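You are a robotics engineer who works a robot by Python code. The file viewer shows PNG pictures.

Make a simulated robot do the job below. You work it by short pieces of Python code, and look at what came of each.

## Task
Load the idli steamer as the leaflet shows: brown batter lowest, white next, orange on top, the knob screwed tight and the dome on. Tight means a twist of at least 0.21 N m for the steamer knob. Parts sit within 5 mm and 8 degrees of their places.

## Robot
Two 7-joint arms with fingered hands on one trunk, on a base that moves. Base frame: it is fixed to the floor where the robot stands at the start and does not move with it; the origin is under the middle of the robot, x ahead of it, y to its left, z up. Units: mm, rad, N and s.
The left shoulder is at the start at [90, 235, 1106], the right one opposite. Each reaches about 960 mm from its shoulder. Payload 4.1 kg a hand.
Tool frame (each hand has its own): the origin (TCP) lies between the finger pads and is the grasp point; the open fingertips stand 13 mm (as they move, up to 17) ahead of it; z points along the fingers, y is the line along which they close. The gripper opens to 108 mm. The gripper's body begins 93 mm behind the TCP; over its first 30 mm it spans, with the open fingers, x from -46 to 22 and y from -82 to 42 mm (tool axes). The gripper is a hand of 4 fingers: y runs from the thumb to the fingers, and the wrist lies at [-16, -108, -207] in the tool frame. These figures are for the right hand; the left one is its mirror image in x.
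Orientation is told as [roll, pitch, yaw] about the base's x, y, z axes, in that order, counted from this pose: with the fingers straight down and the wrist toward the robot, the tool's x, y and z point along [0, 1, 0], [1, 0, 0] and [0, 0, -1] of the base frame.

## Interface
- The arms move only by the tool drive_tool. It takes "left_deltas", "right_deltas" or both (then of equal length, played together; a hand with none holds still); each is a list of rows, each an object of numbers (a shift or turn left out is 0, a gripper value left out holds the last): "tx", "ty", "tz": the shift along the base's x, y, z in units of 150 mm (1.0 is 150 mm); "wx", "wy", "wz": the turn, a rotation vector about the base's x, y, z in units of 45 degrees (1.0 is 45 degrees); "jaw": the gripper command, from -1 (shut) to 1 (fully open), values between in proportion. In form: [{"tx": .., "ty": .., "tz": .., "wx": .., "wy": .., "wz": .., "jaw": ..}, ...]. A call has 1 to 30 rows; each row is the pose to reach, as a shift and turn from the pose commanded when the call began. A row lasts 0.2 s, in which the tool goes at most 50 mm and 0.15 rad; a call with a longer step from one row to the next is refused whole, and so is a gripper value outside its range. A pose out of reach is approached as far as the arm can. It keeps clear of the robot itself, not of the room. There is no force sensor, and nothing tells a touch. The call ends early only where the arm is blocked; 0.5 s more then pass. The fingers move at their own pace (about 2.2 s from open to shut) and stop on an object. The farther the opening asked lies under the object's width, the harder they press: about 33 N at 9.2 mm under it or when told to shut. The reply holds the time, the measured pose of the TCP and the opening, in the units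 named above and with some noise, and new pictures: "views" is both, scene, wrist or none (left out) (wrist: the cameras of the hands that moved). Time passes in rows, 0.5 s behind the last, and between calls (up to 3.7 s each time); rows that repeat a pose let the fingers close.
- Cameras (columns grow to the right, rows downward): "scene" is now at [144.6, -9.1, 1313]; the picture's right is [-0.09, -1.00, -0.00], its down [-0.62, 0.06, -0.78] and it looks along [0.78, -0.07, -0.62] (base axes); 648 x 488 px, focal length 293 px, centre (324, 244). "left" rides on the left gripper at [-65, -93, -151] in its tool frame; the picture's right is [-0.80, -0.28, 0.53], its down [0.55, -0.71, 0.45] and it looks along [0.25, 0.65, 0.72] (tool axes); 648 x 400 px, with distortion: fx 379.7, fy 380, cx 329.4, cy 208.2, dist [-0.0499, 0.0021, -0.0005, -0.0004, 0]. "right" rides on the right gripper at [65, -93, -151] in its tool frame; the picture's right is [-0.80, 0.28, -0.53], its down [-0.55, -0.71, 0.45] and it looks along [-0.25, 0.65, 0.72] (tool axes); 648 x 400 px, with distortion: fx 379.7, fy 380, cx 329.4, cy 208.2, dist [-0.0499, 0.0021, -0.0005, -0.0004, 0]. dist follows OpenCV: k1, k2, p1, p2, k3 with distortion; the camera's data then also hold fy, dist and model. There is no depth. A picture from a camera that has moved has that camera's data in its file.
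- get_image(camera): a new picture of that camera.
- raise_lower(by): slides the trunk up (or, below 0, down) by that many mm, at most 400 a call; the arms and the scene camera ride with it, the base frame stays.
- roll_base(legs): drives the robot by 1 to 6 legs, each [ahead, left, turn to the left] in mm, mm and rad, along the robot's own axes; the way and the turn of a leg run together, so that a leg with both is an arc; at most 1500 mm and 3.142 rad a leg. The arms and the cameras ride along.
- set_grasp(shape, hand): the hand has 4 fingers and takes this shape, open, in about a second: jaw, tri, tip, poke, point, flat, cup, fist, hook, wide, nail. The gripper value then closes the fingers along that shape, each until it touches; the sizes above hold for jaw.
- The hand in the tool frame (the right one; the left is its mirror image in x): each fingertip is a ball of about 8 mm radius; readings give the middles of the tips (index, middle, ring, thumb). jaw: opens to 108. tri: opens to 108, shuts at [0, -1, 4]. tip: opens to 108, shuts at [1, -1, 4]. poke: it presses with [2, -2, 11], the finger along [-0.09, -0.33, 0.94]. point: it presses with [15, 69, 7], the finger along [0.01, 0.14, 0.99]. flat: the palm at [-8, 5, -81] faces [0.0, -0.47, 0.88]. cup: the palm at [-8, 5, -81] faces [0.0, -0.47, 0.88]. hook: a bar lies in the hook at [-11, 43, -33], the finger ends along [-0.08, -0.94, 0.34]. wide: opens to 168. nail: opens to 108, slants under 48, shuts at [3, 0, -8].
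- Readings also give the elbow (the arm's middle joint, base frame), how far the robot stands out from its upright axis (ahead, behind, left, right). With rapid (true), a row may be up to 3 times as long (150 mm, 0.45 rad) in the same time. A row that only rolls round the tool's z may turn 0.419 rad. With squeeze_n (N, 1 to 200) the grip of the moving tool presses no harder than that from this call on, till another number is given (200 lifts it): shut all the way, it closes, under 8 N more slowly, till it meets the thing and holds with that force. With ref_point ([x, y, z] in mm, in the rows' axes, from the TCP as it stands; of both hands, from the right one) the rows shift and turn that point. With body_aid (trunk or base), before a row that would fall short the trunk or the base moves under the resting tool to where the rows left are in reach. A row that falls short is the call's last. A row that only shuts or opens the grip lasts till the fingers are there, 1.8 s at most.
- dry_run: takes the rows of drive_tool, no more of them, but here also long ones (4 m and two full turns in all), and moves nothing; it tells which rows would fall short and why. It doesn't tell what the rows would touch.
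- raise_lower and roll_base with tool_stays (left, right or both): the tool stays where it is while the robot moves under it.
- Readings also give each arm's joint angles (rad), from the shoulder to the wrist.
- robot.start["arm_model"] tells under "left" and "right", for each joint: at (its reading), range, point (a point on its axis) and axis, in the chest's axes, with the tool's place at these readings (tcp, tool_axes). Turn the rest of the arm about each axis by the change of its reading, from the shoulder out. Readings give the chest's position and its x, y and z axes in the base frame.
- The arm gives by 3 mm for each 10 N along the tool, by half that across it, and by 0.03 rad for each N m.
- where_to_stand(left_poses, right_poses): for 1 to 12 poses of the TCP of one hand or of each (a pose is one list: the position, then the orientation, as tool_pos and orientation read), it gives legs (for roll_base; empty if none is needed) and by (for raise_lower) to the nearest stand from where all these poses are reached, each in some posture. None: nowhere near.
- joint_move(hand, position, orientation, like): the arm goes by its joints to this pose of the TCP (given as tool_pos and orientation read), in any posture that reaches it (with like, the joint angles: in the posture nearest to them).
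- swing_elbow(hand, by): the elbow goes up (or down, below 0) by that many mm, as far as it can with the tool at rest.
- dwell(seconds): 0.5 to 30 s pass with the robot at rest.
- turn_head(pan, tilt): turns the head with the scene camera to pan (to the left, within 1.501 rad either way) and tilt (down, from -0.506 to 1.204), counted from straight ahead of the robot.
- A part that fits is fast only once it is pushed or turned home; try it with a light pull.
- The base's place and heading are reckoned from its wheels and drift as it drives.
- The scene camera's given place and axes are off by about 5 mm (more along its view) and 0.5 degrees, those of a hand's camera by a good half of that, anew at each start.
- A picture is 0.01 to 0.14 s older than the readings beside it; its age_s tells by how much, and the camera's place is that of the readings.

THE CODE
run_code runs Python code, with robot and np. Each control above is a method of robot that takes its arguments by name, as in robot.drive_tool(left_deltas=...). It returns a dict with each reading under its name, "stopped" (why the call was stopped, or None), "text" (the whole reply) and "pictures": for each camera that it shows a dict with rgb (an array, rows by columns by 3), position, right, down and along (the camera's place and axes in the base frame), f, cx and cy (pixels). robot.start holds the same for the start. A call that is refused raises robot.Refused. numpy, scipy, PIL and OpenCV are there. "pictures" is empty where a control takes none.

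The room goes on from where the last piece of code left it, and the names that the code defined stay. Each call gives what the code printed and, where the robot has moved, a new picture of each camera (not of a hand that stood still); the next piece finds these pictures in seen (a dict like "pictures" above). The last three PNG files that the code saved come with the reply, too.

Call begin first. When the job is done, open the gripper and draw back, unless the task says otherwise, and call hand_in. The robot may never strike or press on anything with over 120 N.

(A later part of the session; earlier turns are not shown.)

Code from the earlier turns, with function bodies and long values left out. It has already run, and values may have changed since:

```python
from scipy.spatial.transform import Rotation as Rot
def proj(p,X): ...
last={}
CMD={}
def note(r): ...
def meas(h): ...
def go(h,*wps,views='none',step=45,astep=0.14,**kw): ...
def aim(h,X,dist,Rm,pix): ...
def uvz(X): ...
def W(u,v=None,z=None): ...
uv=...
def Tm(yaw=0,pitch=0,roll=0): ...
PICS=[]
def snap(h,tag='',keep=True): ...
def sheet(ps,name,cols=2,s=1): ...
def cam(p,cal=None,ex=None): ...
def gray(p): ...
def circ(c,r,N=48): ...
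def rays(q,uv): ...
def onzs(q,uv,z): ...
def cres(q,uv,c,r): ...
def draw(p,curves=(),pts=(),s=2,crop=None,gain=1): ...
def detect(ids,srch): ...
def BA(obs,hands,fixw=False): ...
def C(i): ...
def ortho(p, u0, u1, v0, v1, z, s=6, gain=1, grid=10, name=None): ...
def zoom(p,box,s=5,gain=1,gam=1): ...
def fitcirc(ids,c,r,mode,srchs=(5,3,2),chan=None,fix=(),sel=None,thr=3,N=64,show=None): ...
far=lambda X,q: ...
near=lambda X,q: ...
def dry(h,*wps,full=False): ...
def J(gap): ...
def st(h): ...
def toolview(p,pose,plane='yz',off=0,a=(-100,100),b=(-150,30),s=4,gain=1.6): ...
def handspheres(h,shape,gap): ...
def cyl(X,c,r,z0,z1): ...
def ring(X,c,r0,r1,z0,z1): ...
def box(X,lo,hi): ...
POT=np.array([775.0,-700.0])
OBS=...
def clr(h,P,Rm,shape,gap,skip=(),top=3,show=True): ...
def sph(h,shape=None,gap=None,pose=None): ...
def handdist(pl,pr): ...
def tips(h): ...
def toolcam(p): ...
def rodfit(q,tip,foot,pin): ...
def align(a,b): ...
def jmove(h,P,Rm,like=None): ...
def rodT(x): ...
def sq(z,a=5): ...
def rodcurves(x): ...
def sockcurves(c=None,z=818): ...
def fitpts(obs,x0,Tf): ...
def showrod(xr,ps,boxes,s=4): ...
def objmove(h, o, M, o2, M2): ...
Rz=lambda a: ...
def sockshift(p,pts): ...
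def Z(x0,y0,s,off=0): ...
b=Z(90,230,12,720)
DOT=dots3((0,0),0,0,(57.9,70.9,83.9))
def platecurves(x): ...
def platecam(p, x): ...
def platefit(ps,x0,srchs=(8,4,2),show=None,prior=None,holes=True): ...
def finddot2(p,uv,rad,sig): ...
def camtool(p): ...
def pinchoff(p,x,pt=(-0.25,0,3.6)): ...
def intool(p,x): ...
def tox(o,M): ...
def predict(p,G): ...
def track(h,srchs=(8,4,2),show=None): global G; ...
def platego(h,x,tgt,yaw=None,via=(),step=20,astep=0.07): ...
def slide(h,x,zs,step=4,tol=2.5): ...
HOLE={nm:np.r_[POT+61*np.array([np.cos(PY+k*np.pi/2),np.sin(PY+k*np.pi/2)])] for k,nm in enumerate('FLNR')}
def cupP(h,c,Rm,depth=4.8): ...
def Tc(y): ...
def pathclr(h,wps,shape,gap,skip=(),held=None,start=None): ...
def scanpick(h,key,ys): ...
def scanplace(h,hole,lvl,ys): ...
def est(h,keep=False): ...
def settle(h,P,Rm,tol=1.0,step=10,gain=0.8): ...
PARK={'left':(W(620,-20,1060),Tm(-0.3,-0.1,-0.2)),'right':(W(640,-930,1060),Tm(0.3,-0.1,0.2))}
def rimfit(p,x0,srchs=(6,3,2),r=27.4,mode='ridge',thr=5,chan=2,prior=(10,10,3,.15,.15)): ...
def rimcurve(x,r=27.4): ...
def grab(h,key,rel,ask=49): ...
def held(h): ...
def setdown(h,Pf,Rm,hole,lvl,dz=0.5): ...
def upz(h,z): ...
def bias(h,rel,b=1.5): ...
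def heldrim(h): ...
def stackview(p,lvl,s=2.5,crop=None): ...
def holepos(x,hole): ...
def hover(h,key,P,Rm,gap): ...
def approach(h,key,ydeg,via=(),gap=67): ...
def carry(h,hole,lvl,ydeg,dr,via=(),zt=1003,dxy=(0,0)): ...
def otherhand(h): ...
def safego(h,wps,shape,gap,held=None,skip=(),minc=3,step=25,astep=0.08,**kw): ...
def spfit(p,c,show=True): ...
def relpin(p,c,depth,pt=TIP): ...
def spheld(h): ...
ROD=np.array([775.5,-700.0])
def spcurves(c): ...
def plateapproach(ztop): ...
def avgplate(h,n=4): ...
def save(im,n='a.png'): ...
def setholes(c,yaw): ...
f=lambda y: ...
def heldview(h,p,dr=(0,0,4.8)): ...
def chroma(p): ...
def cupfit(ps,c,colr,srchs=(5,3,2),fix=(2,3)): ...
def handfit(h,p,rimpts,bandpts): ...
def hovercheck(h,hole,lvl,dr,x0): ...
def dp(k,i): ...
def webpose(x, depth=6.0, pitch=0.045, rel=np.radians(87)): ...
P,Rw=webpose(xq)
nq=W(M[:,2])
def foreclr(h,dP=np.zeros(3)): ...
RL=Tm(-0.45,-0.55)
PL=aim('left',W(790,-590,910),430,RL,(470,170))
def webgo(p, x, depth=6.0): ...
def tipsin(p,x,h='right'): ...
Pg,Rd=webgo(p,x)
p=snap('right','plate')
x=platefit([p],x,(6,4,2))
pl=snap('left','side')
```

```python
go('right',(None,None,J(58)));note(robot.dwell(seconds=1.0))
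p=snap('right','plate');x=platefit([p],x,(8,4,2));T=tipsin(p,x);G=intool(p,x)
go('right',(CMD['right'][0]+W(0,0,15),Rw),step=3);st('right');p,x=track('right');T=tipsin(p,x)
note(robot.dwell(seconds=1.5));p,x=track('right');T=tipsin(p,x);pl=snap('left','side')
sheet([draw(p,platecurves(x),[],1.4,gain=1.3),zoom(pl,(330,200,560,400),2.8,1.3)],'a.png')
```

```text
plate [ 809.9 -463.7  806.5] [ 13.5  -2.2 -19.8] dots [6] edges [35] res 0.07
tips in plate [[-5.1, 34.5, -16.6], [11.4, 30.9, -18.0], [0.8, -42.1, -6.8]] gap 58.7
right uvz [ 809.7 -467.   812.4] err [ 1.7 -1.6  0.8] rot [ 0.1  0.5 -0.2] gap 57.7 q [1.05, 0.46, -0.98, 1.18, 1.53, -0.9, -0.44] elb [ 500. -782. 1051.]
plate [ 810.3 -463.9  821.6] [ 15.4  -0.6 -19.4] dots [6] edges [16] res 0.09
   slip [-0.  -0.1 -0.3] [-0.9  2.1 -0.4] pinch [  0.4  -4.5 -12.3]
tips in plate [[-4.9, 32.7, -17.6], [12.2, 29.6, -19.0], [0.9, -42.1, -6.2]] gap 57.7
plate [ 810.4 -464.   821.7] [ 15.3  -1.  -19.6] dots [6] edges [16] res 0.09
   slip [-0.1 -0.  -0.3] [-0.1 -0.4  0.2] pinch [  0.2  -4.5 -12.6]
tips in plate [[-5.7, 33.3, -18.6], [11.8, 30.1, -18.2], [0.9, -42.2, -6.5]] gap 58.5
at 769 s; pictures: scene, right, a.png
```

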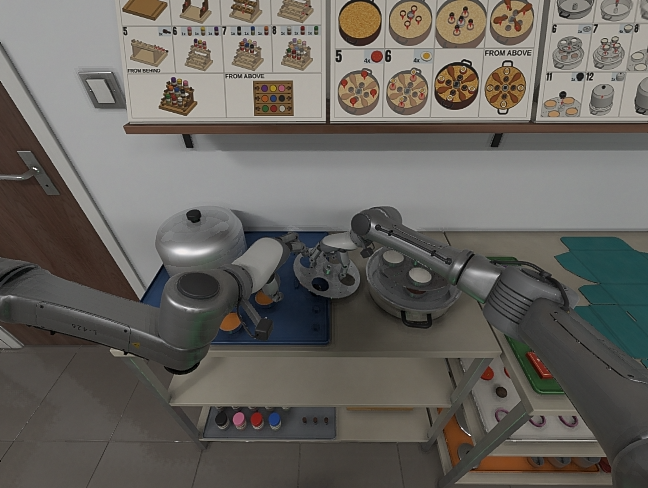

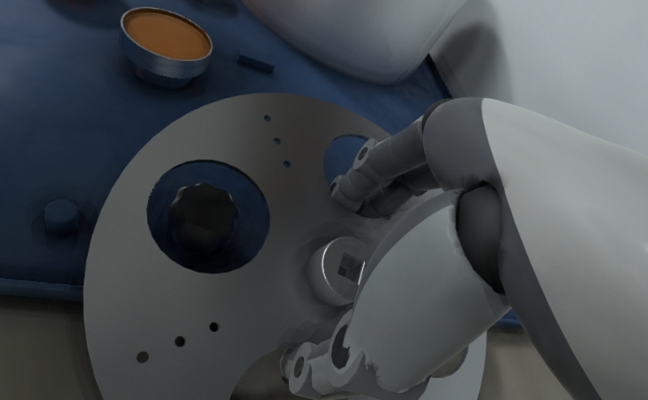

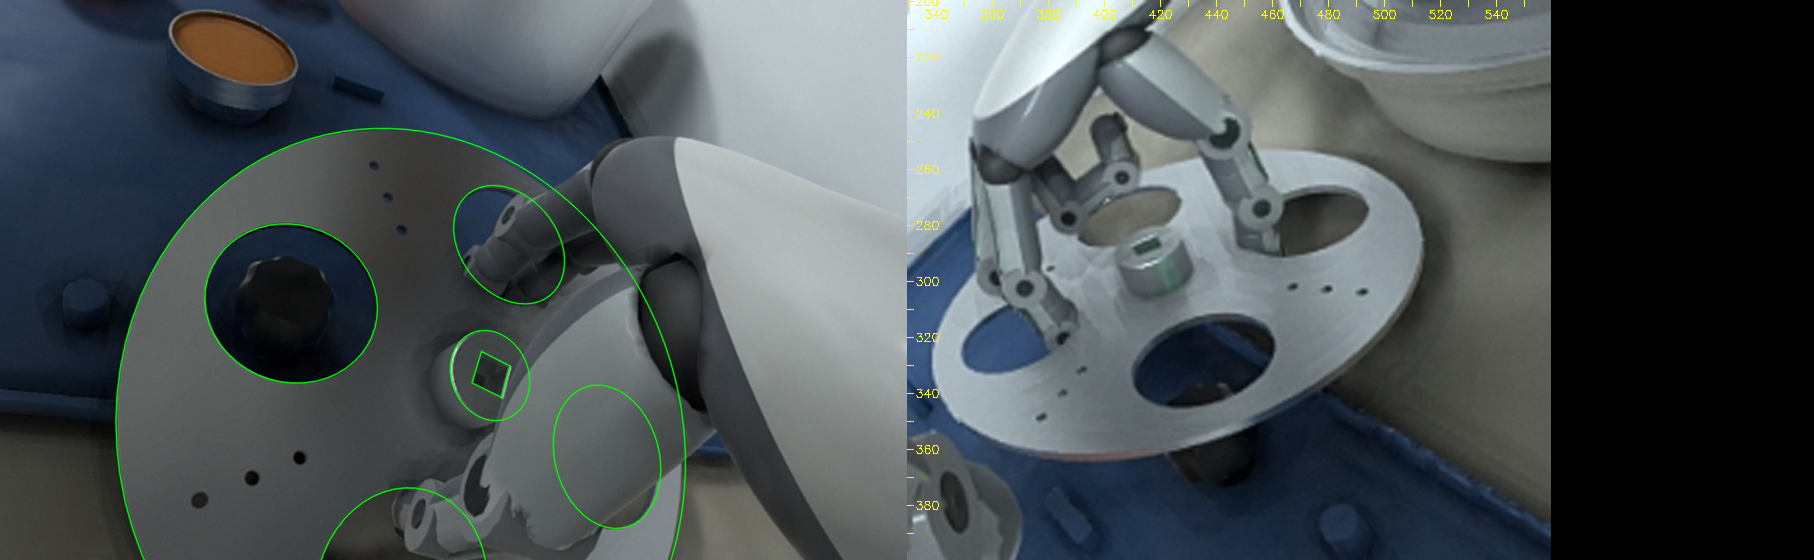

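```python
platego('right',x,[805,-450,838],yaw=np.radians(-19.6),step=6,astep=0.04);st('right');p,x=track('right');T=tipsin(p,x)
for i in range(2):
    Pc,Rc=CMD['right']
    go('right',(Pc+W(-30,20,8),Rc),(Pc+W(10,10,20),Rc),(Pc+W(-20,0,5),Rc),(Pc,Rc),step=15);p,x=track('right');T=tipsin(p,x)
pl=snap('left','side')
sheet([draw(p,platecurves(x),[],1.4,gain=1.3),zoom(pl,(300,170,530,370),2.8,1.3)],'a.png')
```

```text
right uvz [ 804.3 -455.1  829.5] err [ 1.8 -1.1  0.8] rot [-0.1  0.2 -0.1] gap 58.2 q [1.18, 0.41, -1.12, 1.2, 1.35, -1.04, -0.21] elb [ 520. -746. 1087.]
plate [ 805.2 -450.   838.3] [  0.2   2.  -19.6] dots [6] edges [41] res 0.06
   slip [0.  0.2 1.2] [ 0.5  2.2 -0.3] pinch [  0.7  -4.5 -11.4]
tips in plate [[-4.9, 33.3, -17.4], [12.8, 30.9, -18.1], [1.2, -42.5, -5.9]] gap 58.2
plate [ 803.5 -448.9  838.6] [  0.2   1.5 -19.6] dots [6] edges [41] res 0.07
   slip [ 0.  -0.1 -0.2] [-0.2 -0.6  0.1] pinch [  0.6  -4.5 -11.5]
tips in plate [[-5.1, 33.3, -17.6], [12.5, 29.1, -16.3], [1.3, -42.4, -6.0]] gap 58.8
plate [ 803.3 -448.7  838.7] [  0.2   1.6 -19.7] dots [6] edges [41] res 0.06
   slip [ 0.   0.3 -0.1] [-0.   0.2  0. ] pinch [  0.6  -4.8 -11.6]
tips in plate [[-5.1, 33.0, -17.6], [12.5, 28.8, -16.3], [1.3, -41.8, -6.4]] gap 58.2
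at 777 s; pictures: scene, right, a.png
```

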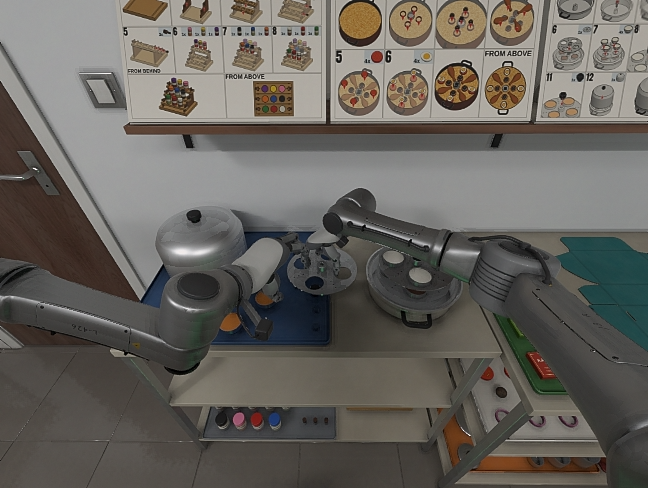

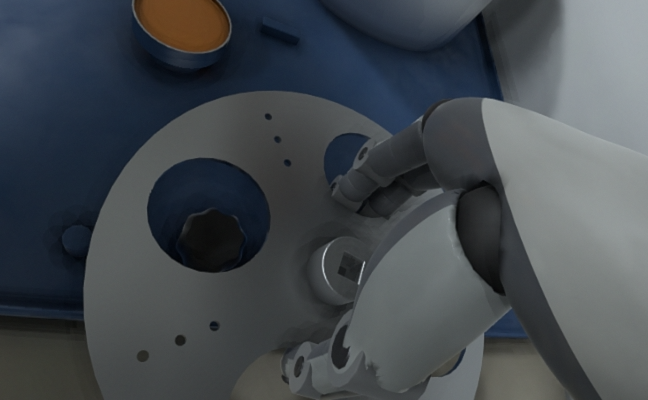

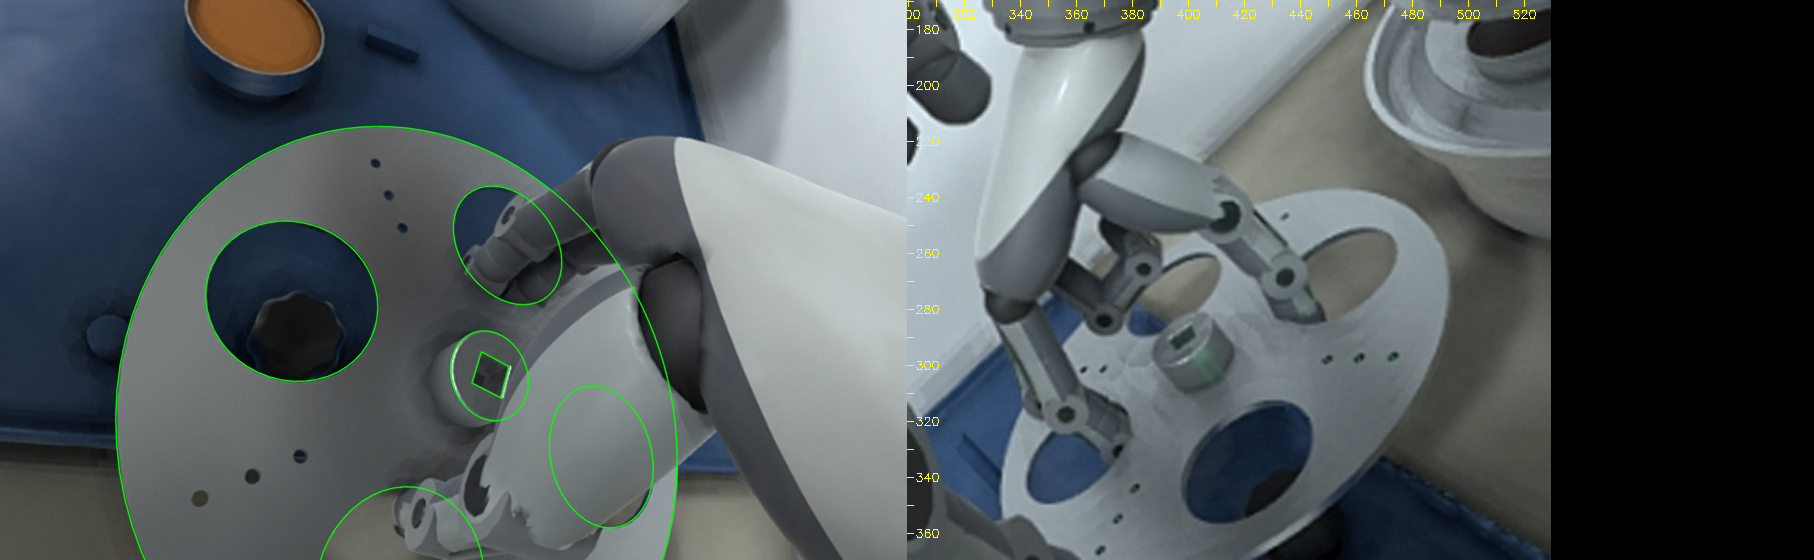

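```python
del OBS['pl3']
safego('left',[PARK['left']],'tri',84);st('left')
def platesafe(x,wl,step=15,astep=0.06,skip=(),minc=8):
    o,M=rodT(x);wps=[objmove('right',o,M,t,Rz(np.radians(y))) for t,y in wl]
    ring_=np.array([[99*np.cos(a)*k,99*np.sin(a)*k,-1.5] for a in np.linspace(0,2*np.pi,60,endpoint=False) for k in (1,0.8,0.6,0.4,0.2)])
    H=np.c_[G[0]+ring_@G[1].T,np.full(len(ring_),2.)]
    safego('right',wps,'tri',58,held=H,step=step,astep=astep,skip=skip,minc=minc);note(robot.dwell(seconds=0.5))
p,x=track('right')
platesafe(x,[([800,-440,848],-25),([790,-440,852],-98.5)]);st('right');p,x=track('right');T=tipsin(p,x)
if T[2,2]<-4.5:
    platesafe(x,[([785,-440,992],-98.5)]);st('right');p,x=track('right',show='a.png');T=tipsin(p,x)
```

```text
path clr [('hand', 69.3), ('dome', 140.2), ('shelf', 164.5)]
every row is in reach
left uvz [ 639.9 -128.9 1058.4] err [-0.1  1.1 -1.6] rot [-0.3 -0.3 -0.1] gap 84.8 q [1.72, 1.74, -1.89, 2.34, 1.07, -0.57, 1.0] elb [ 246.  131. 1335.]
plate [ 803.6 -449.4  836.5] [  0.9   1.6 -19.7] dots [6] edges [41] res 0.07
   slip [-0.1 -0.1  0.7] [-0.7  0.4 -0. ] pinch [  0.6  -4.7 -10.8]
path clr [('pot', 25.1), ('knob', 26.2), ('floor', 31.4)]
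every row is in reach
right uvz [ 787.1 -440.6  846.2] err [ 1.9 -0.6  2. ] rot [ 0. -0.  0.] gap 58.5 q [1.11, 0.31, -1.15, 1.41, 0.63, -1.52, 1.47] elb [ 509. -721. 1048.]
plate [ 789.1 -440.3  853.3] [ -0.   -0.4 -98.3] dots [6] edges [39] res 0.07
   slip [ 0.  -0.1 -0.3] [-0.2  0.1  0.1] pinch [  0.7  -4.7 -11.1]
tips in plate [[-5.0, 33.0, -17.7], [12.5, 28.8, -16.2], [1.0, -42.7, -4.3]] gap 58.5
at 786 s; pictures: scene, right, left
```

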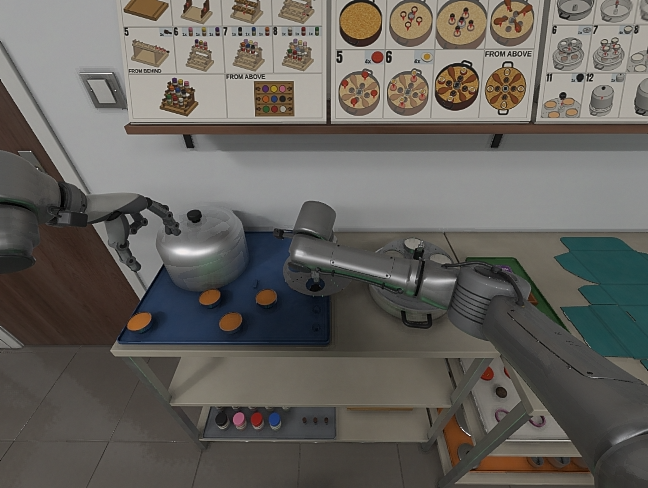

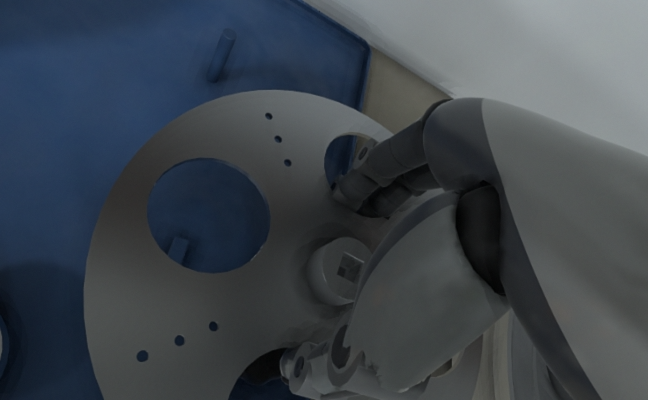

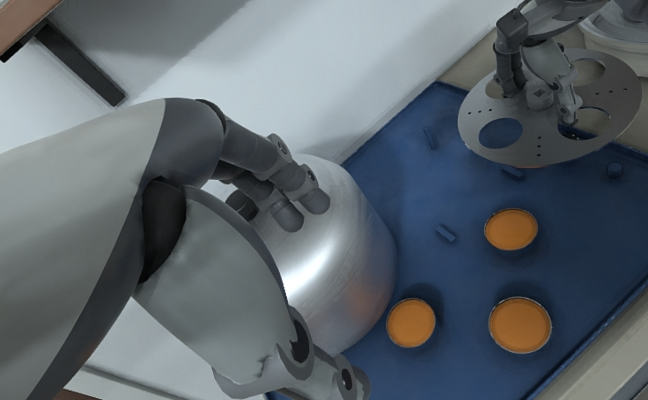

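```python
sel=[q for q in PICS[-14:] if q['h']=='right' and q['tag']=='plate']
ims=[]
for q in sel[-8:]:
    xx=platefit([q],predict(q,G),(8,4,2));g=intool(q,xx);pt=g[0]+g[1]@[0,-36,0];pf=g[0]+g[1]@[0,38,0];print(q['i'],'edge at thumb',np.round(pt,2),'at fingers',np.round(pf,2))
    ims.append(zoom(q,(260,330,350,400),5,2))
print(last['right_fingertips'])
sheet(ims,'a.png',4)
```

```text
plate [ 809.9 -463.7  806.4] [ 13.5  -2.2 -19.8] dots [6] edges [35] res 0.07
246 edge at thumb [ -2.5 -32.8  -4.5] at fingers [  4.7  40.3 -13.4]
plate [ 810.3 -463.9  821.6] [ 15.4  -0.5 -19.4] dots [6] edges [16] res 0.09
247 edge at thumb [ -2.7 -32.8  -4.1] at fingers [  4.8  40.1 -14.4]
plate [ 810.4 -464.   821.7] [ 15.3  -1.  -19.6] dots [6] edges [16] res 0.09
248 edge at thumb [ -2.7 -32.8  -4.4] at fingers [  4.5  40.1 -14.8]
plate [ 805.2 -450.   838.4] [  0.2   2.  -19.6] dots [6] edges [41] res 0.06
250 edge at thumb [ -2.6 -32.6  -3.4] at fingers [  4.5  40.3 -13.4]
plate [ 803.5 -448.9  838.6] [  0.2   1.4 -19.6] dots [6] edges [41] res 0.07
251 edge at thumb [ -2.6 -32.7  -3.5] at fingers [  4.6  40.2 -13.7]
plate [ 803.3 -448.7  838.7] [  0.2   1.6 -19.7] dots [6] edges [41] res 0.06
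252 edge at thumb [ -2.5 -32.5  -3.5] at fingers [  4.5  40.5 -13.8]
plate [ 803.6 -449.4  836.5] [  0.9   1.6 -19.7] dots [6] edges [41] res 0.07
254 edge at thumb [ -2.6 -32.5  -2.4] at fingers [  4.4  40.4 -13.5]
plate [ 789.1 -440.3  853.3] [ -0.   -0.4 -98.3] dots [6] edges [39] res 0.07
255 edge at thumb [ -2.5 -32.5  -2.5] at fingers [  4.4  40.2 -13.9]
[[9.0, 37.6, 4.5], [-8.9, 34.9, 3.4], [-27.0, -6.8, -64.9], [-4.1, -38.4, 2.8]]
at 786 s; pictures: a.png
```

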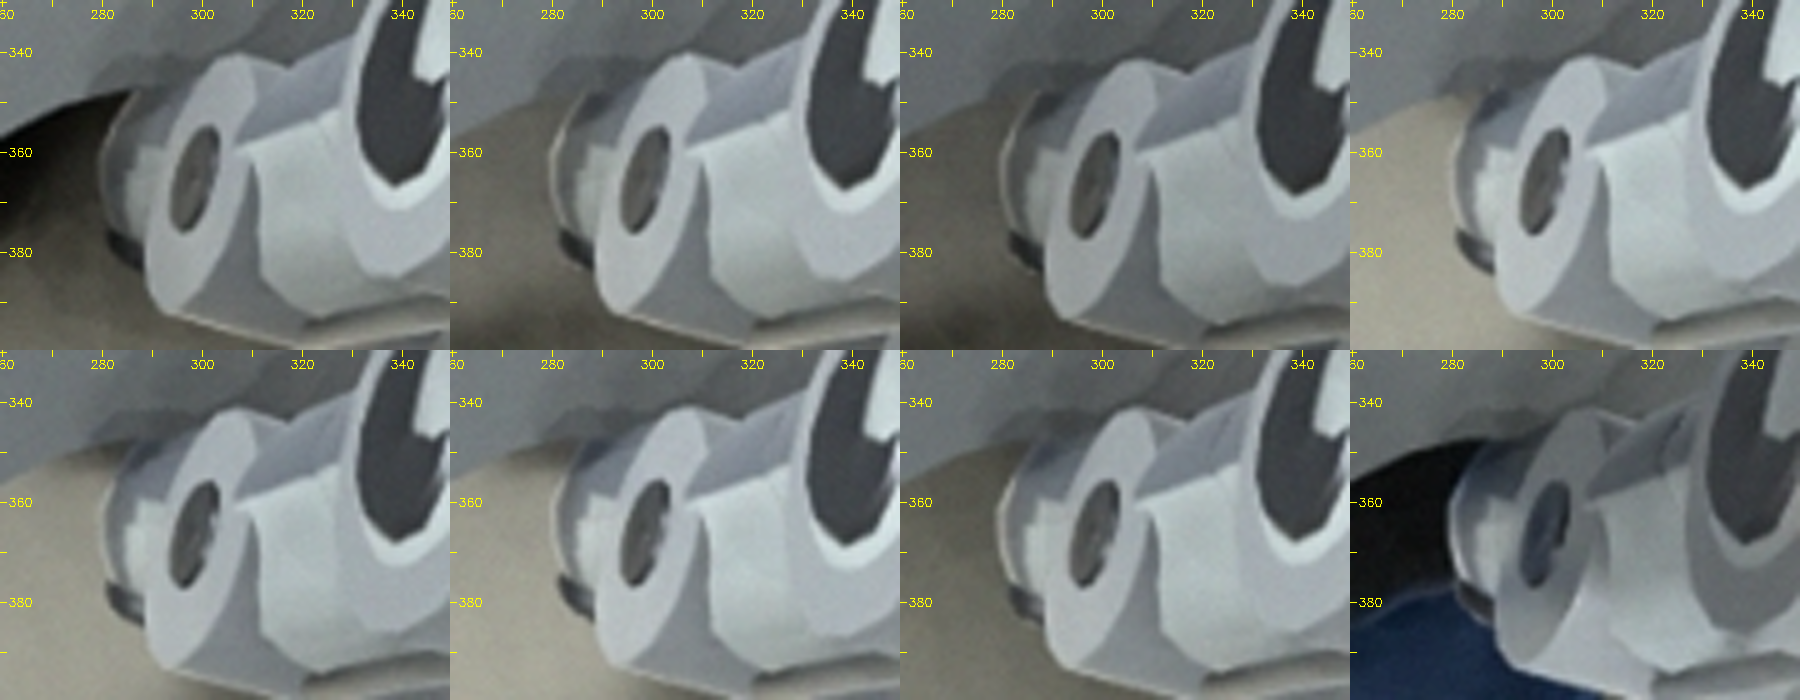

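```python
ims=[ortho(PICS[i],724,784,-468,-408,811,s=10,gain=2.2) for i in (248,252,254)]
sheet(ims,'a.png',3)
```

```text
at 786 s; pictures: a.png
```

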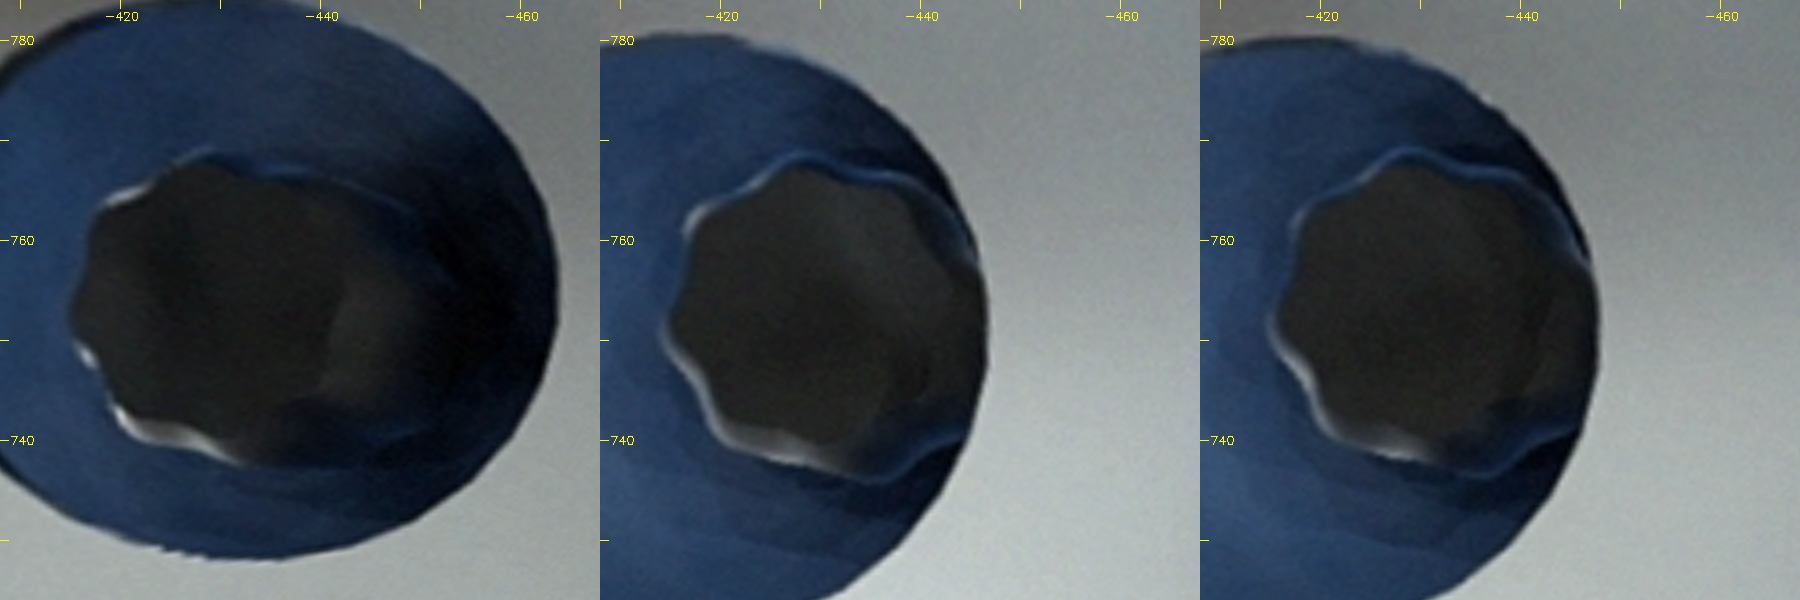

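```python
KN=np.array([753,-430.5,811.])
def knobcurves(c): return [circ(c,15),circ(c-[0,0,15],15),circ(c-[0,0,25.5],9)]
ims=[]
for i in (249,253):
    q=PICS[i];uv=proj(cam(q),KN[None]-[0,0,10])[0];b=(int(uv[0])-45,min(int(uv[1])-45,310),int(uv[0])+45,min(int(uv[1])+45,400));print(q['h'],uv)
    ims+=[draw(q,knobcurves(KN),[],5,b,gain=2.2),zoom(q,b,5,2.2)]
q=PICS[[i for i,q in enumerate(PICS) if q['h']=='right' and q['tag']=='plate' and i<246][-5]];uv=proj(cam(q),KN[None]-[0,0,10])[0];b=(int(uv[0])-45,int(uv[1])-45,int(uv[0])+45,int(uv[1])+45)
ims+=[draw(q,knobcurves(KN),[],5,b,gain=2.2),zoom(q,b,5,2.2)]
sheet(ims,'a.png',4)
```

```text
Traceback (most recent call last):
  File "code173", line 5, in <module>
    q=PICS[i];uv=proj(cam(q),KN[None]-[0,0,10])[0];b=(int(uv[0])-45,min(int(uv[1])-45,310),int(uv[0])+45,min(int(uv[1])+45,400));print(q['h'],uv)
                                                          ~~^^^
IndexError: invalid index to scalar variable.
at 786 s; pictures: none, as the robot has not moved
```

```python
def pj(q,X): return np.array(proj(cam(q),np.atleast_2d(X))).reshape(-1,2)
ims=[]
for i in (249,253,[i for i,q in enumerate(PICS) if q['h']=='right' and q['tag']=='plate' and i<246][-5]):
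    q=PICS[i];uv=pj(q,KN-[0,0,10])[0];y0=min(int(uv[1])-45,310);b=(int(uv[0])-45,y0,int(uv[0])+45,y0+90);print(q['h'],uv)
    ims+=[draw(q,knobcurves(KN),[],5,b,gain=2.2),zoom(q,b,5,2.2)]
sheet(ims,'a.png',4)
```

```text
left [437.3 355.5]
left [437.9 355.7]
right [169.  255.9]
at 786 s; pictures: a.png
```

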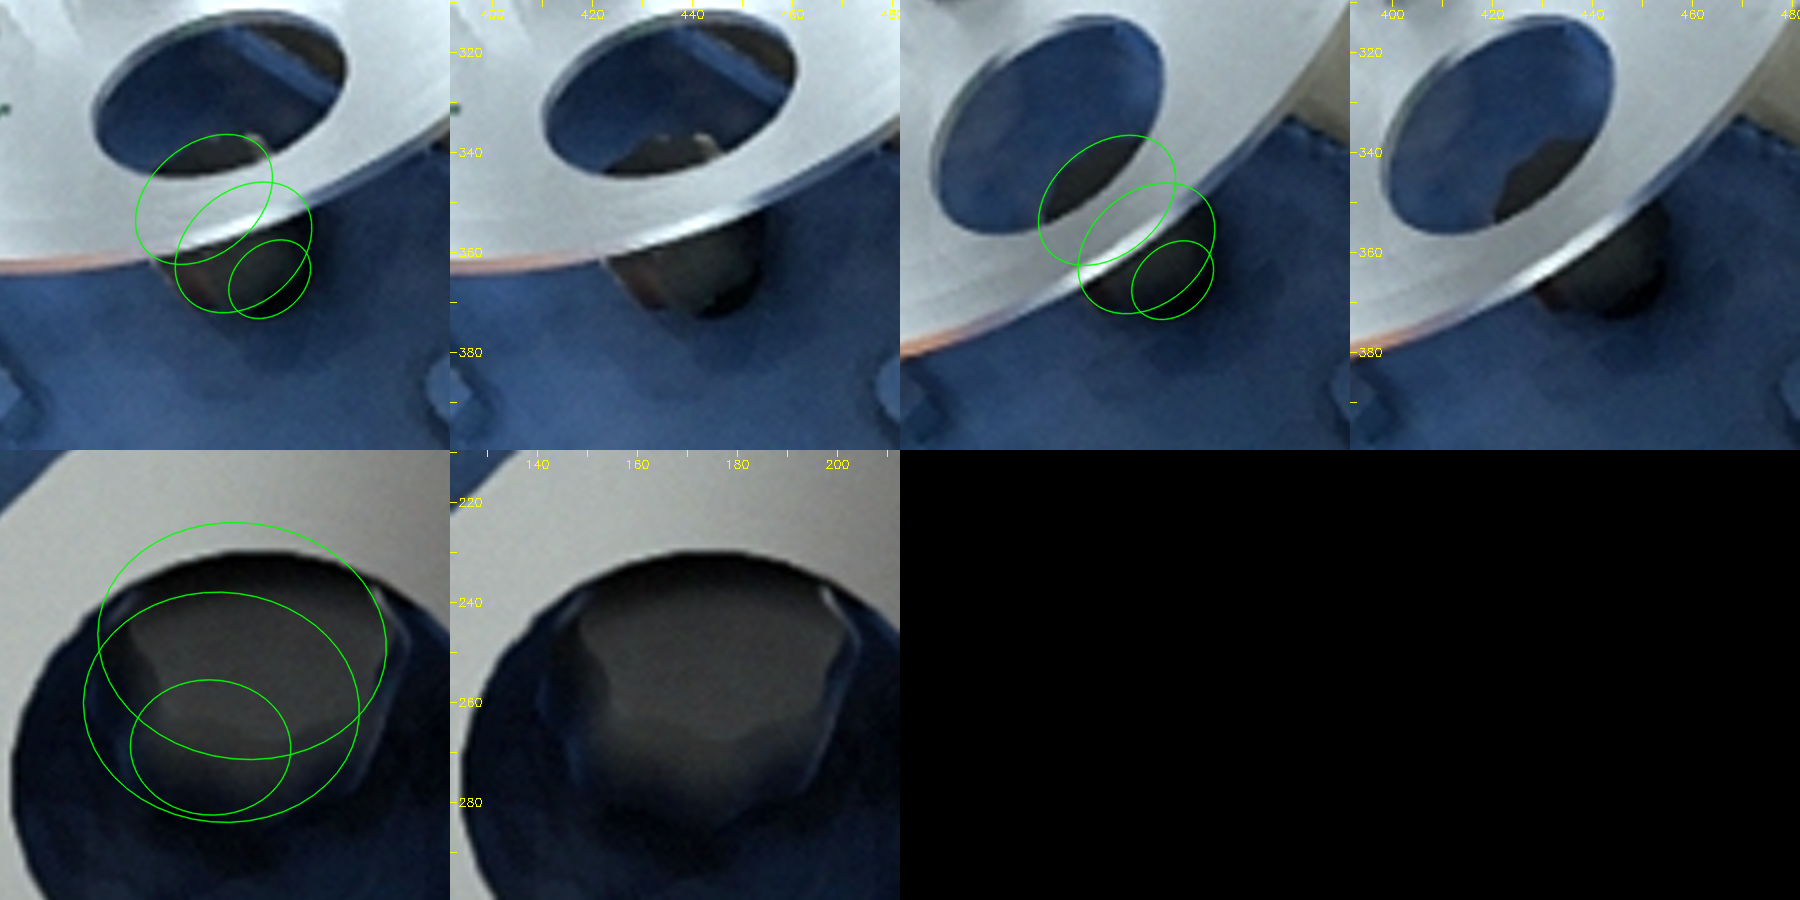

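```python
OBS['knob']=lambda X:cyl(X,(753,-430.5),15,780,811)
edge=lambda:(G[0]+G[1]@[0,-36,0])[2]
platesafe(x,[([776,-445,995],-98.5)],step=20);p,x=track('right');print('edge',edge());st('right')
if edge()<-1.0:
    platesafe(x,[([*ROD,995],-98.8),([*ROD,978],-98.8)],step=22,minc=4);p,x=track('right',show='a.png');print('edge',edge());st('right')
```

```text
path clr [('pot', 32.2), ('knob', 37.1), ('floor', 50.4)]
every row is in reach
plate [ 778.1 -443.4  994.2] [ -0.1  -0.8 -98.8] dots [4] edges [40] res 0.07
   slip [-0.   0.4  0.8] [-0.8  0.2 -0.1] pinch [  0.7  -5.1 -10.1]
edge -1.1826181116321228
right uvz [ 773.1 -444.2  987.2] err [1.1 0.5 1.2] rot [-0.  -0.  -0.3] gap 58.4 q [1.25, 0.38, -1.0, 1.58, 0.78, -1.78, 1.46] elb [ 531. -731. 1112.]
path clr [('rod', 16.4), ('s2', 27.7), ('p2', 51.1)]
every row is in reach
plate [ 774.2 -701.5  976.9] [ -0.3  -0.4 -98.5] dots [3] edges [40] res 0.06
   slip [-0.2  0.4  0.4] [-0.5 -0.3 -0.3] pinch [ 0.4 -5.5 -9.6]
edge -0.45416258831545875
right uvz [ 770.4 -701.3  969.8] err [ 1.2  0.  -0.1] rot [ 0.1  0.1 -0.3] gap 58.6 q [1.0, 0.87, -0.83, 1.82, 0.87, -1.63, 1.2] elb [ 451. -922. 1104.]
at 792 s; pictures: scene, right, a.png
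```

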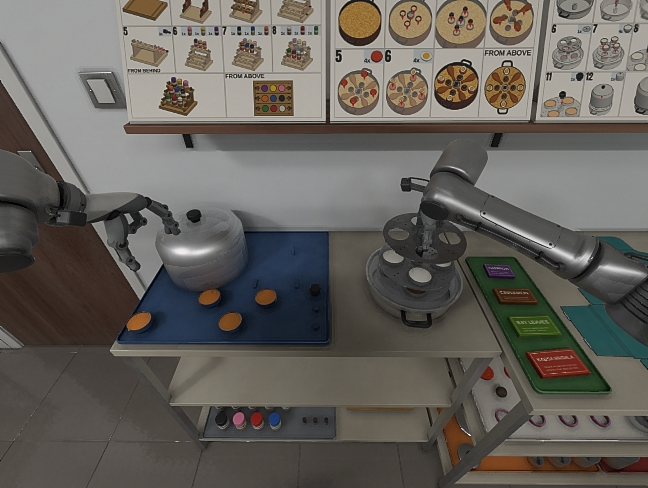

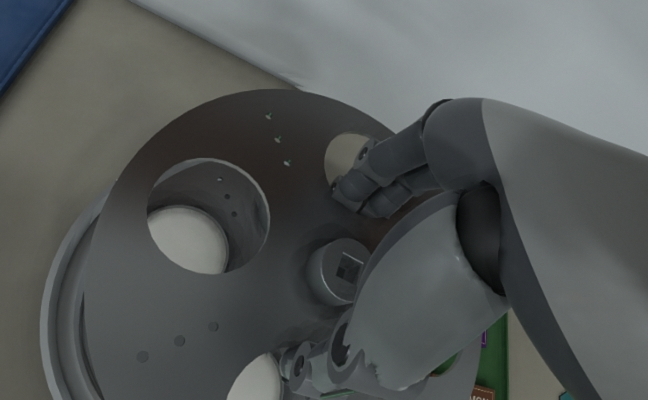

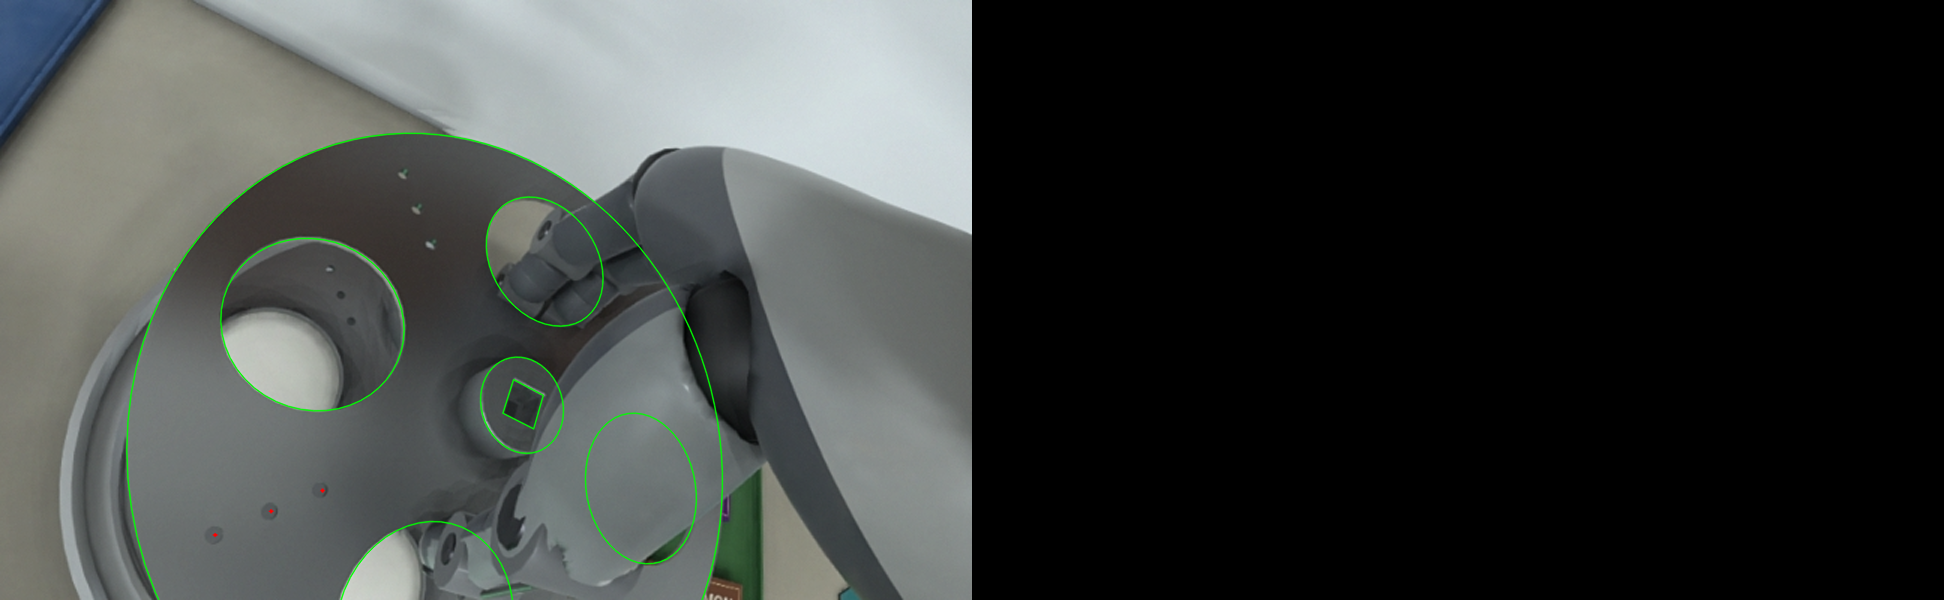

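```python
Pt,Rt=camtool(p);print('camtool',Pt,'meas',uvz(meas('right')[0]),'cmd',uvz(CMD['right'][0]))
x2=np.array([775.3,-700.4,888,0,0,np.radians(-7.3)]);o2,M2=rodT(x2)
D2=o2+DOT[:3]@M2.T;print(pj(p,D2))
g=gray(p);ob=np.array([finddot2(p,np.array(u),3,2.0) for u in [(234,214),(227,196.5),(220,179.5)]],dtype=object);print(ob)
print(onzs(cam(p),np.array([(234,214),(227,196.5),(220,179.5)]),888)-D2)
save(draw(p,[circ([*POT,844.8],128.7,96),circ([*HOLE['L'],899.7],28)],[pj(p,D2)],3,(20,130,330,400),gain=1.6))
```

```text
camtool [ 769.5 -701.   970.8] meas [ 770.4 -701.3  969.8] cmd [ 769.3 -701.4  969.9]
[[233.3 215. ]
 [226.4 197.5]
 [219.6 180.3]]
[array([233.8, 213.5]) array([226.9, 196.1]) None]
[[ 0.8 -0.3  0. ]
 [ 0.9 -0.2  0. ]
 [ 0.7 -0.1  0. ]]
at 792 s; pictures: a.png
```

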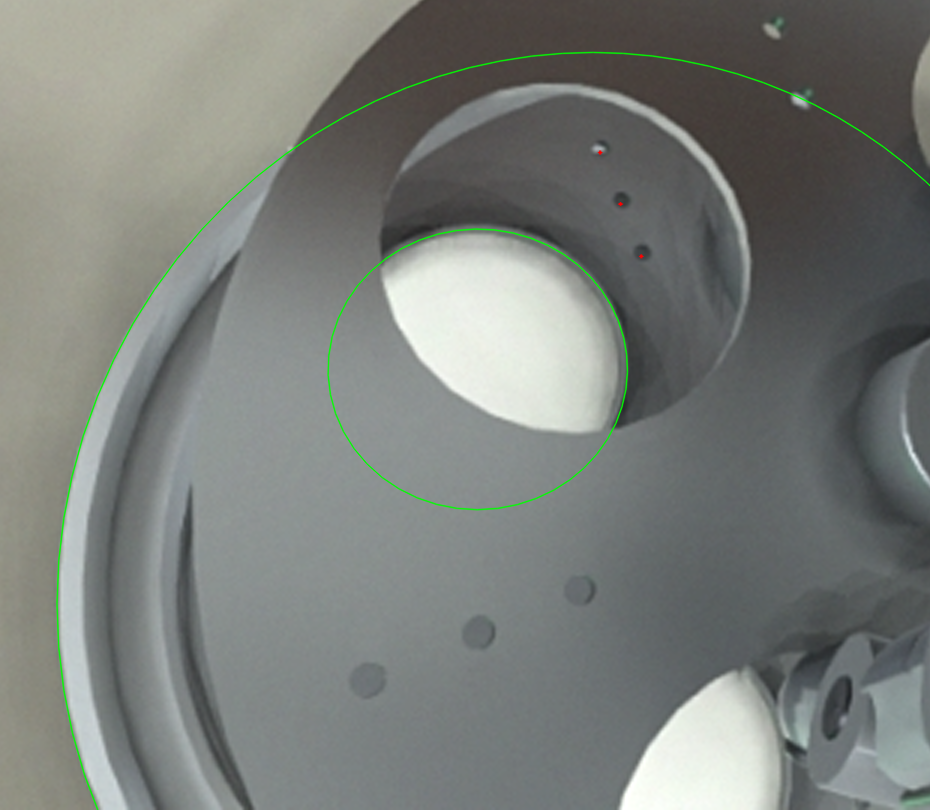

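```python
Pc,Rc=CMD['right']
go('right',(Pc+W(1.6,0.5,-8),Rc,None,8),(Pc+W(1.6,0.5,-22),Rc,None,3.5));p,x=track('right',(5,3,2));print('edge',edge());st('right')
q=platecam(p,x)
save(zoom(p,(305,230,395,310),10,1.8))
```

```text
plate [ 775.4 -699.2  952.8] [  3.7  -0.1 -98.9] dots [5] edges [15] res 0.08
   slip [-0.  -0.1  2.6] [ 1.2  3.8 -0.3] pinch [ 0.9 -4.8 -7.1]
edge 1.582519505082601
right uvz [ 770.9 -701.4  948.7] err [ 0.1 -0.5  0.8] rot [ 0.1  0.1 -0.3] gap 58.6 q [0.97, 0.86, -0.85, 1.8, 0.84, -1.6, 1.2] elb [ 445. -922. 1093.]
at 794 s; pictures: scene, right, a.png
```

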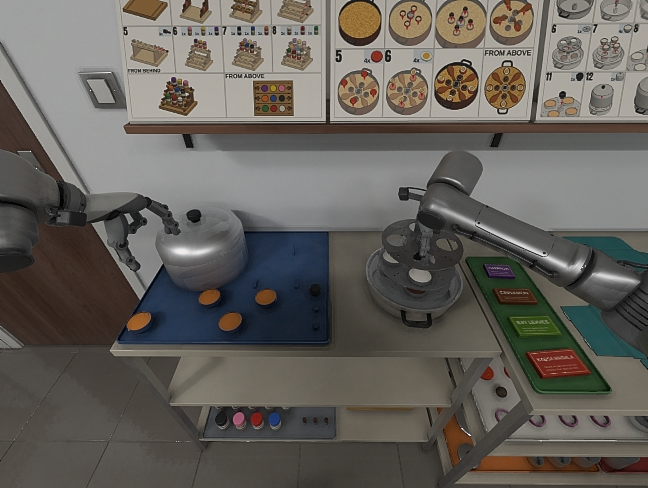

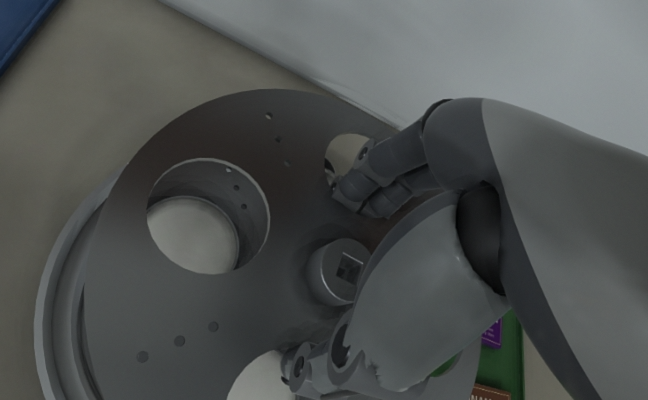

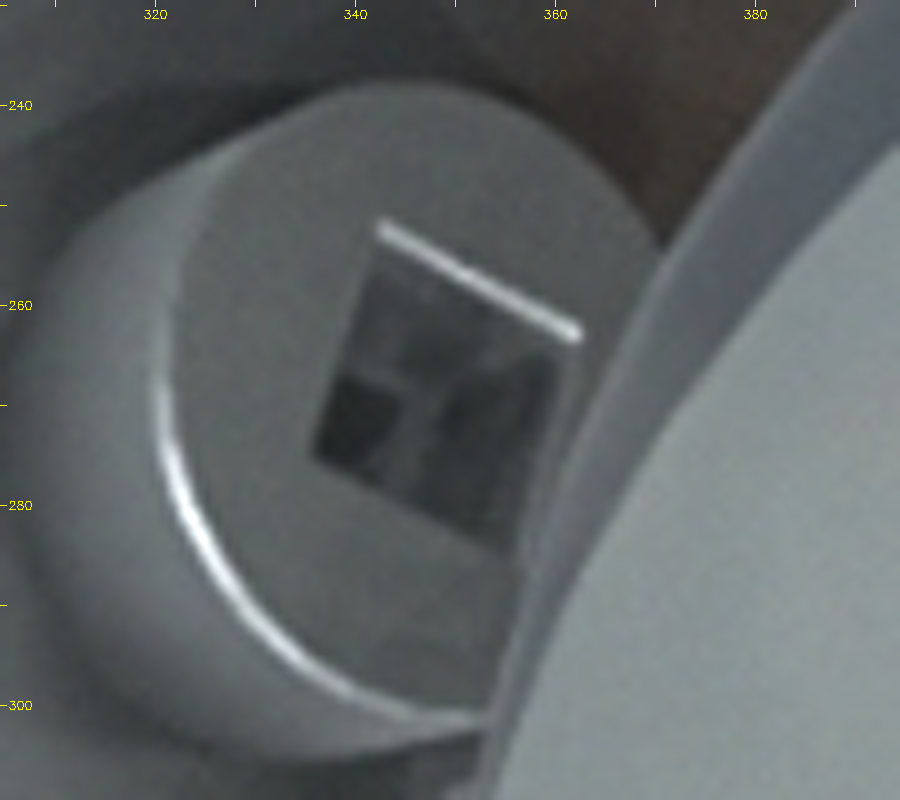

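```python
pprev=[q for q in PICS if q['h']=='right' and q['tag']=='plate'][-2]
G=intool(pprev,platefit([pprev],[774.2,-701.5,976.9,np.radians(-0.3),np.radians(-0.4),np.radians(-98.5)],(3,2)));Gk=G
x=platefit([p],predict(p,G),(3,2),prior=np.array([1,1,1,.01,.01,.01])*0.5);G=intool(p,x);print('edge',edge())
Pc,Rc=CMD['right']
go('right',(Pc+W(0,0,-10),Rc),step=2);st('right')
p=snap('right','plate');x=platefit([p],predict(p,G),(4,3,2),prior=np.array([1,1,1,.01,.01,.01])*1.5);G=intool(p,x);print('edge',edge())
sheet([draw(p,platecurves(x),[],1.5,gain=1.5),zoom(p,(305,230,395,310),7,1.8)],'a.png')
```

```text
plate [ 774.2 -701.5  976.9] [ -0.3  -0.3 -98.5] dots [3] edges [39] res 0.06
plate [ 775.9 -699.3  955.6] [ -1.   -0.8 -98.5] dots [5] edges [38] res 0.14
edge -0.45825583124343616
right uvz [ 771.3 -701.   939.2] err [ 0.4 -0.1  1.3] rot [-0.   0.1 -0.3] gap 58.5 q [0.96, 0.85, -0.85, 1.8, 0.83, -1.58, 1.2] elb [ 447. -921. 1088.]
plate [ 776.  -701.2  945. ] [ -0.1  -0.9 -98.7] dots [5] edges [34] res 0.09
edge 0.009031892049152113
at 795 s; pictures: scene, right, a.png
```

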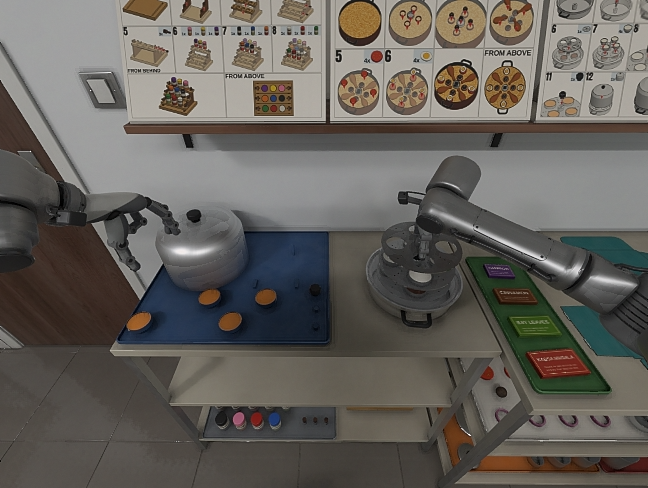

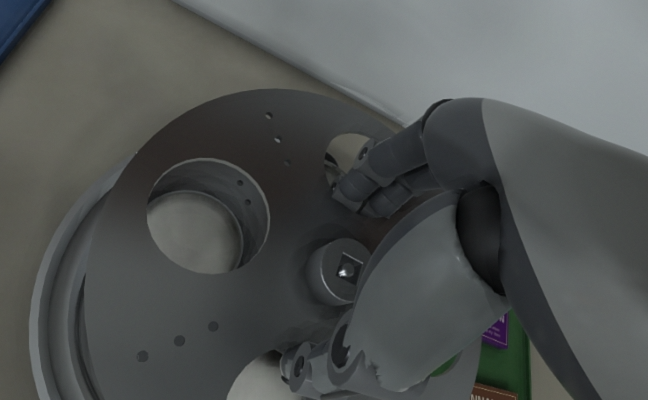

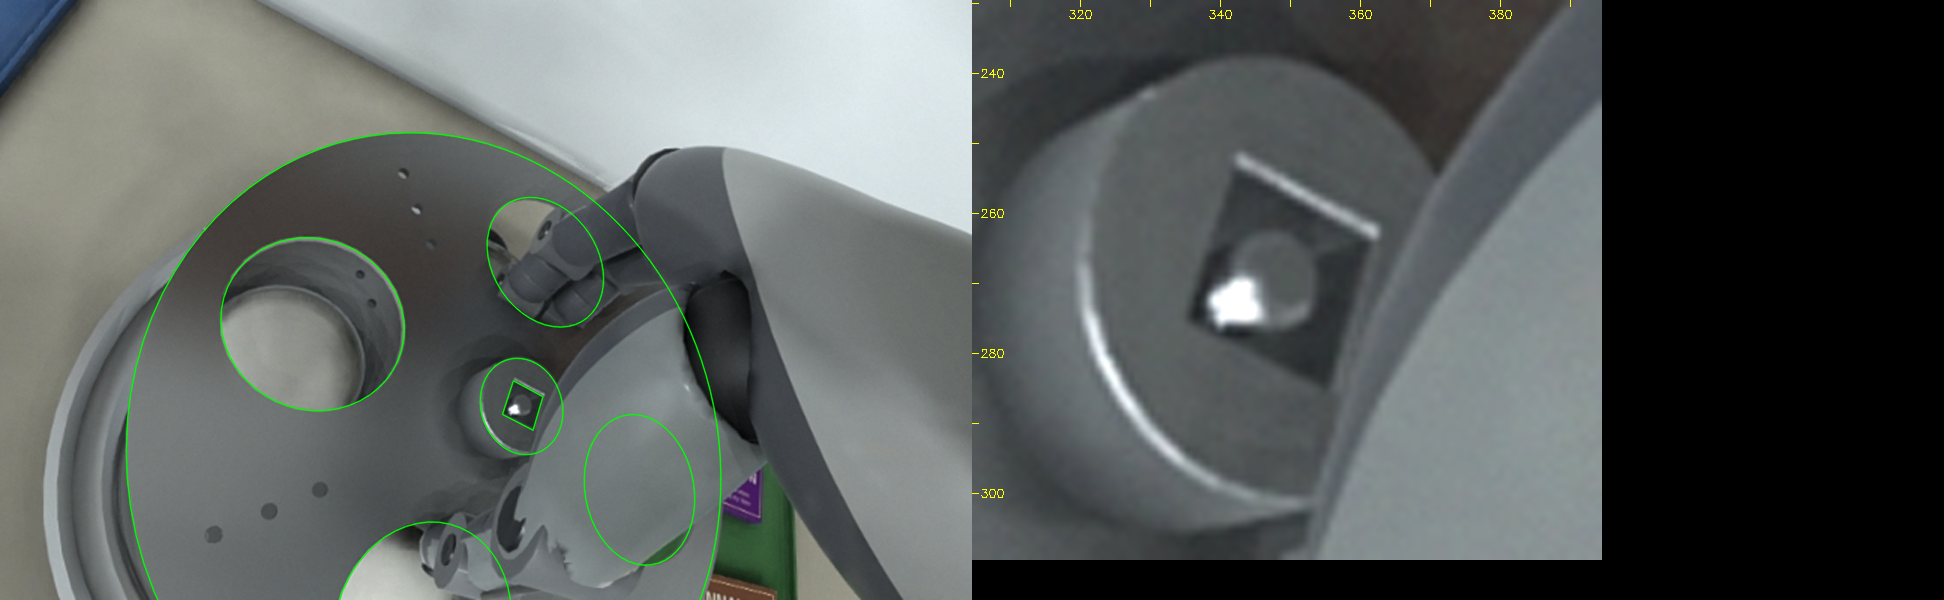

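```python
Pc,Rc=CMD['right']
go('right',(Pc+W(-0.3,0,-9),Rc,None,3),(Pc+W(-0.3,0,-12.5),Rc,None,1.5));st('right')
pri=np.array([1,1,1,.01,.01,.01])*2
p=snap('right','plate');x=platefit([p],predict(p,G),(4,3,2),prior=pri);G=intool(p,x);print('edge',edge());T=tipsin(p,x)
go('right',(None,None,J(74)));go('right',(CMD['right'][0]+W(0,0,3),Rc));go('right',(None,None,J(90)));note(robot.dwell(seconds=0.5))
p=snap('right','plate');x=platefit([p],[*x[:2],931.7,0,0,x[5]],(8,4,2),prior=pri*2);T=tipsin(p,x)
save(draw(p,platecurves(x),[],2,gain=1.5))
```

```text
right uvz [ 771.7 -701.4  928.3] err [ 1.1 -0.5  2.9] rot [-0.   0.1 -0.2] gap 58.7 q [0.95, 0.86, -0.88, 1.79, 0.82, -1.56, 1.21] elb [ 443. -921. 1082.]
plate [ 774.5 -701.3  932.4] [  0.2  -1.4 -99. ] dots [5] edges [30] res 0.09
edge 0.8114612940573886
tips in plate [[-5.3, 32.2, -17.2], [12.3, 28.1, -15.3], [0.3, -42.5, -1.3]] gap 58.7
plate [ 775.1 -700.6  930.6] [  0.3  -2.1 -99. ] dots [6] edges [16] res 0.12
tips in plate [[-3.5, 45.8, -14.1], [15.5, 44.3, -14.8], [1.1, -58.5, 8.1]] gap 88.8
at 800 s; pictures: scene, right, a.png
```

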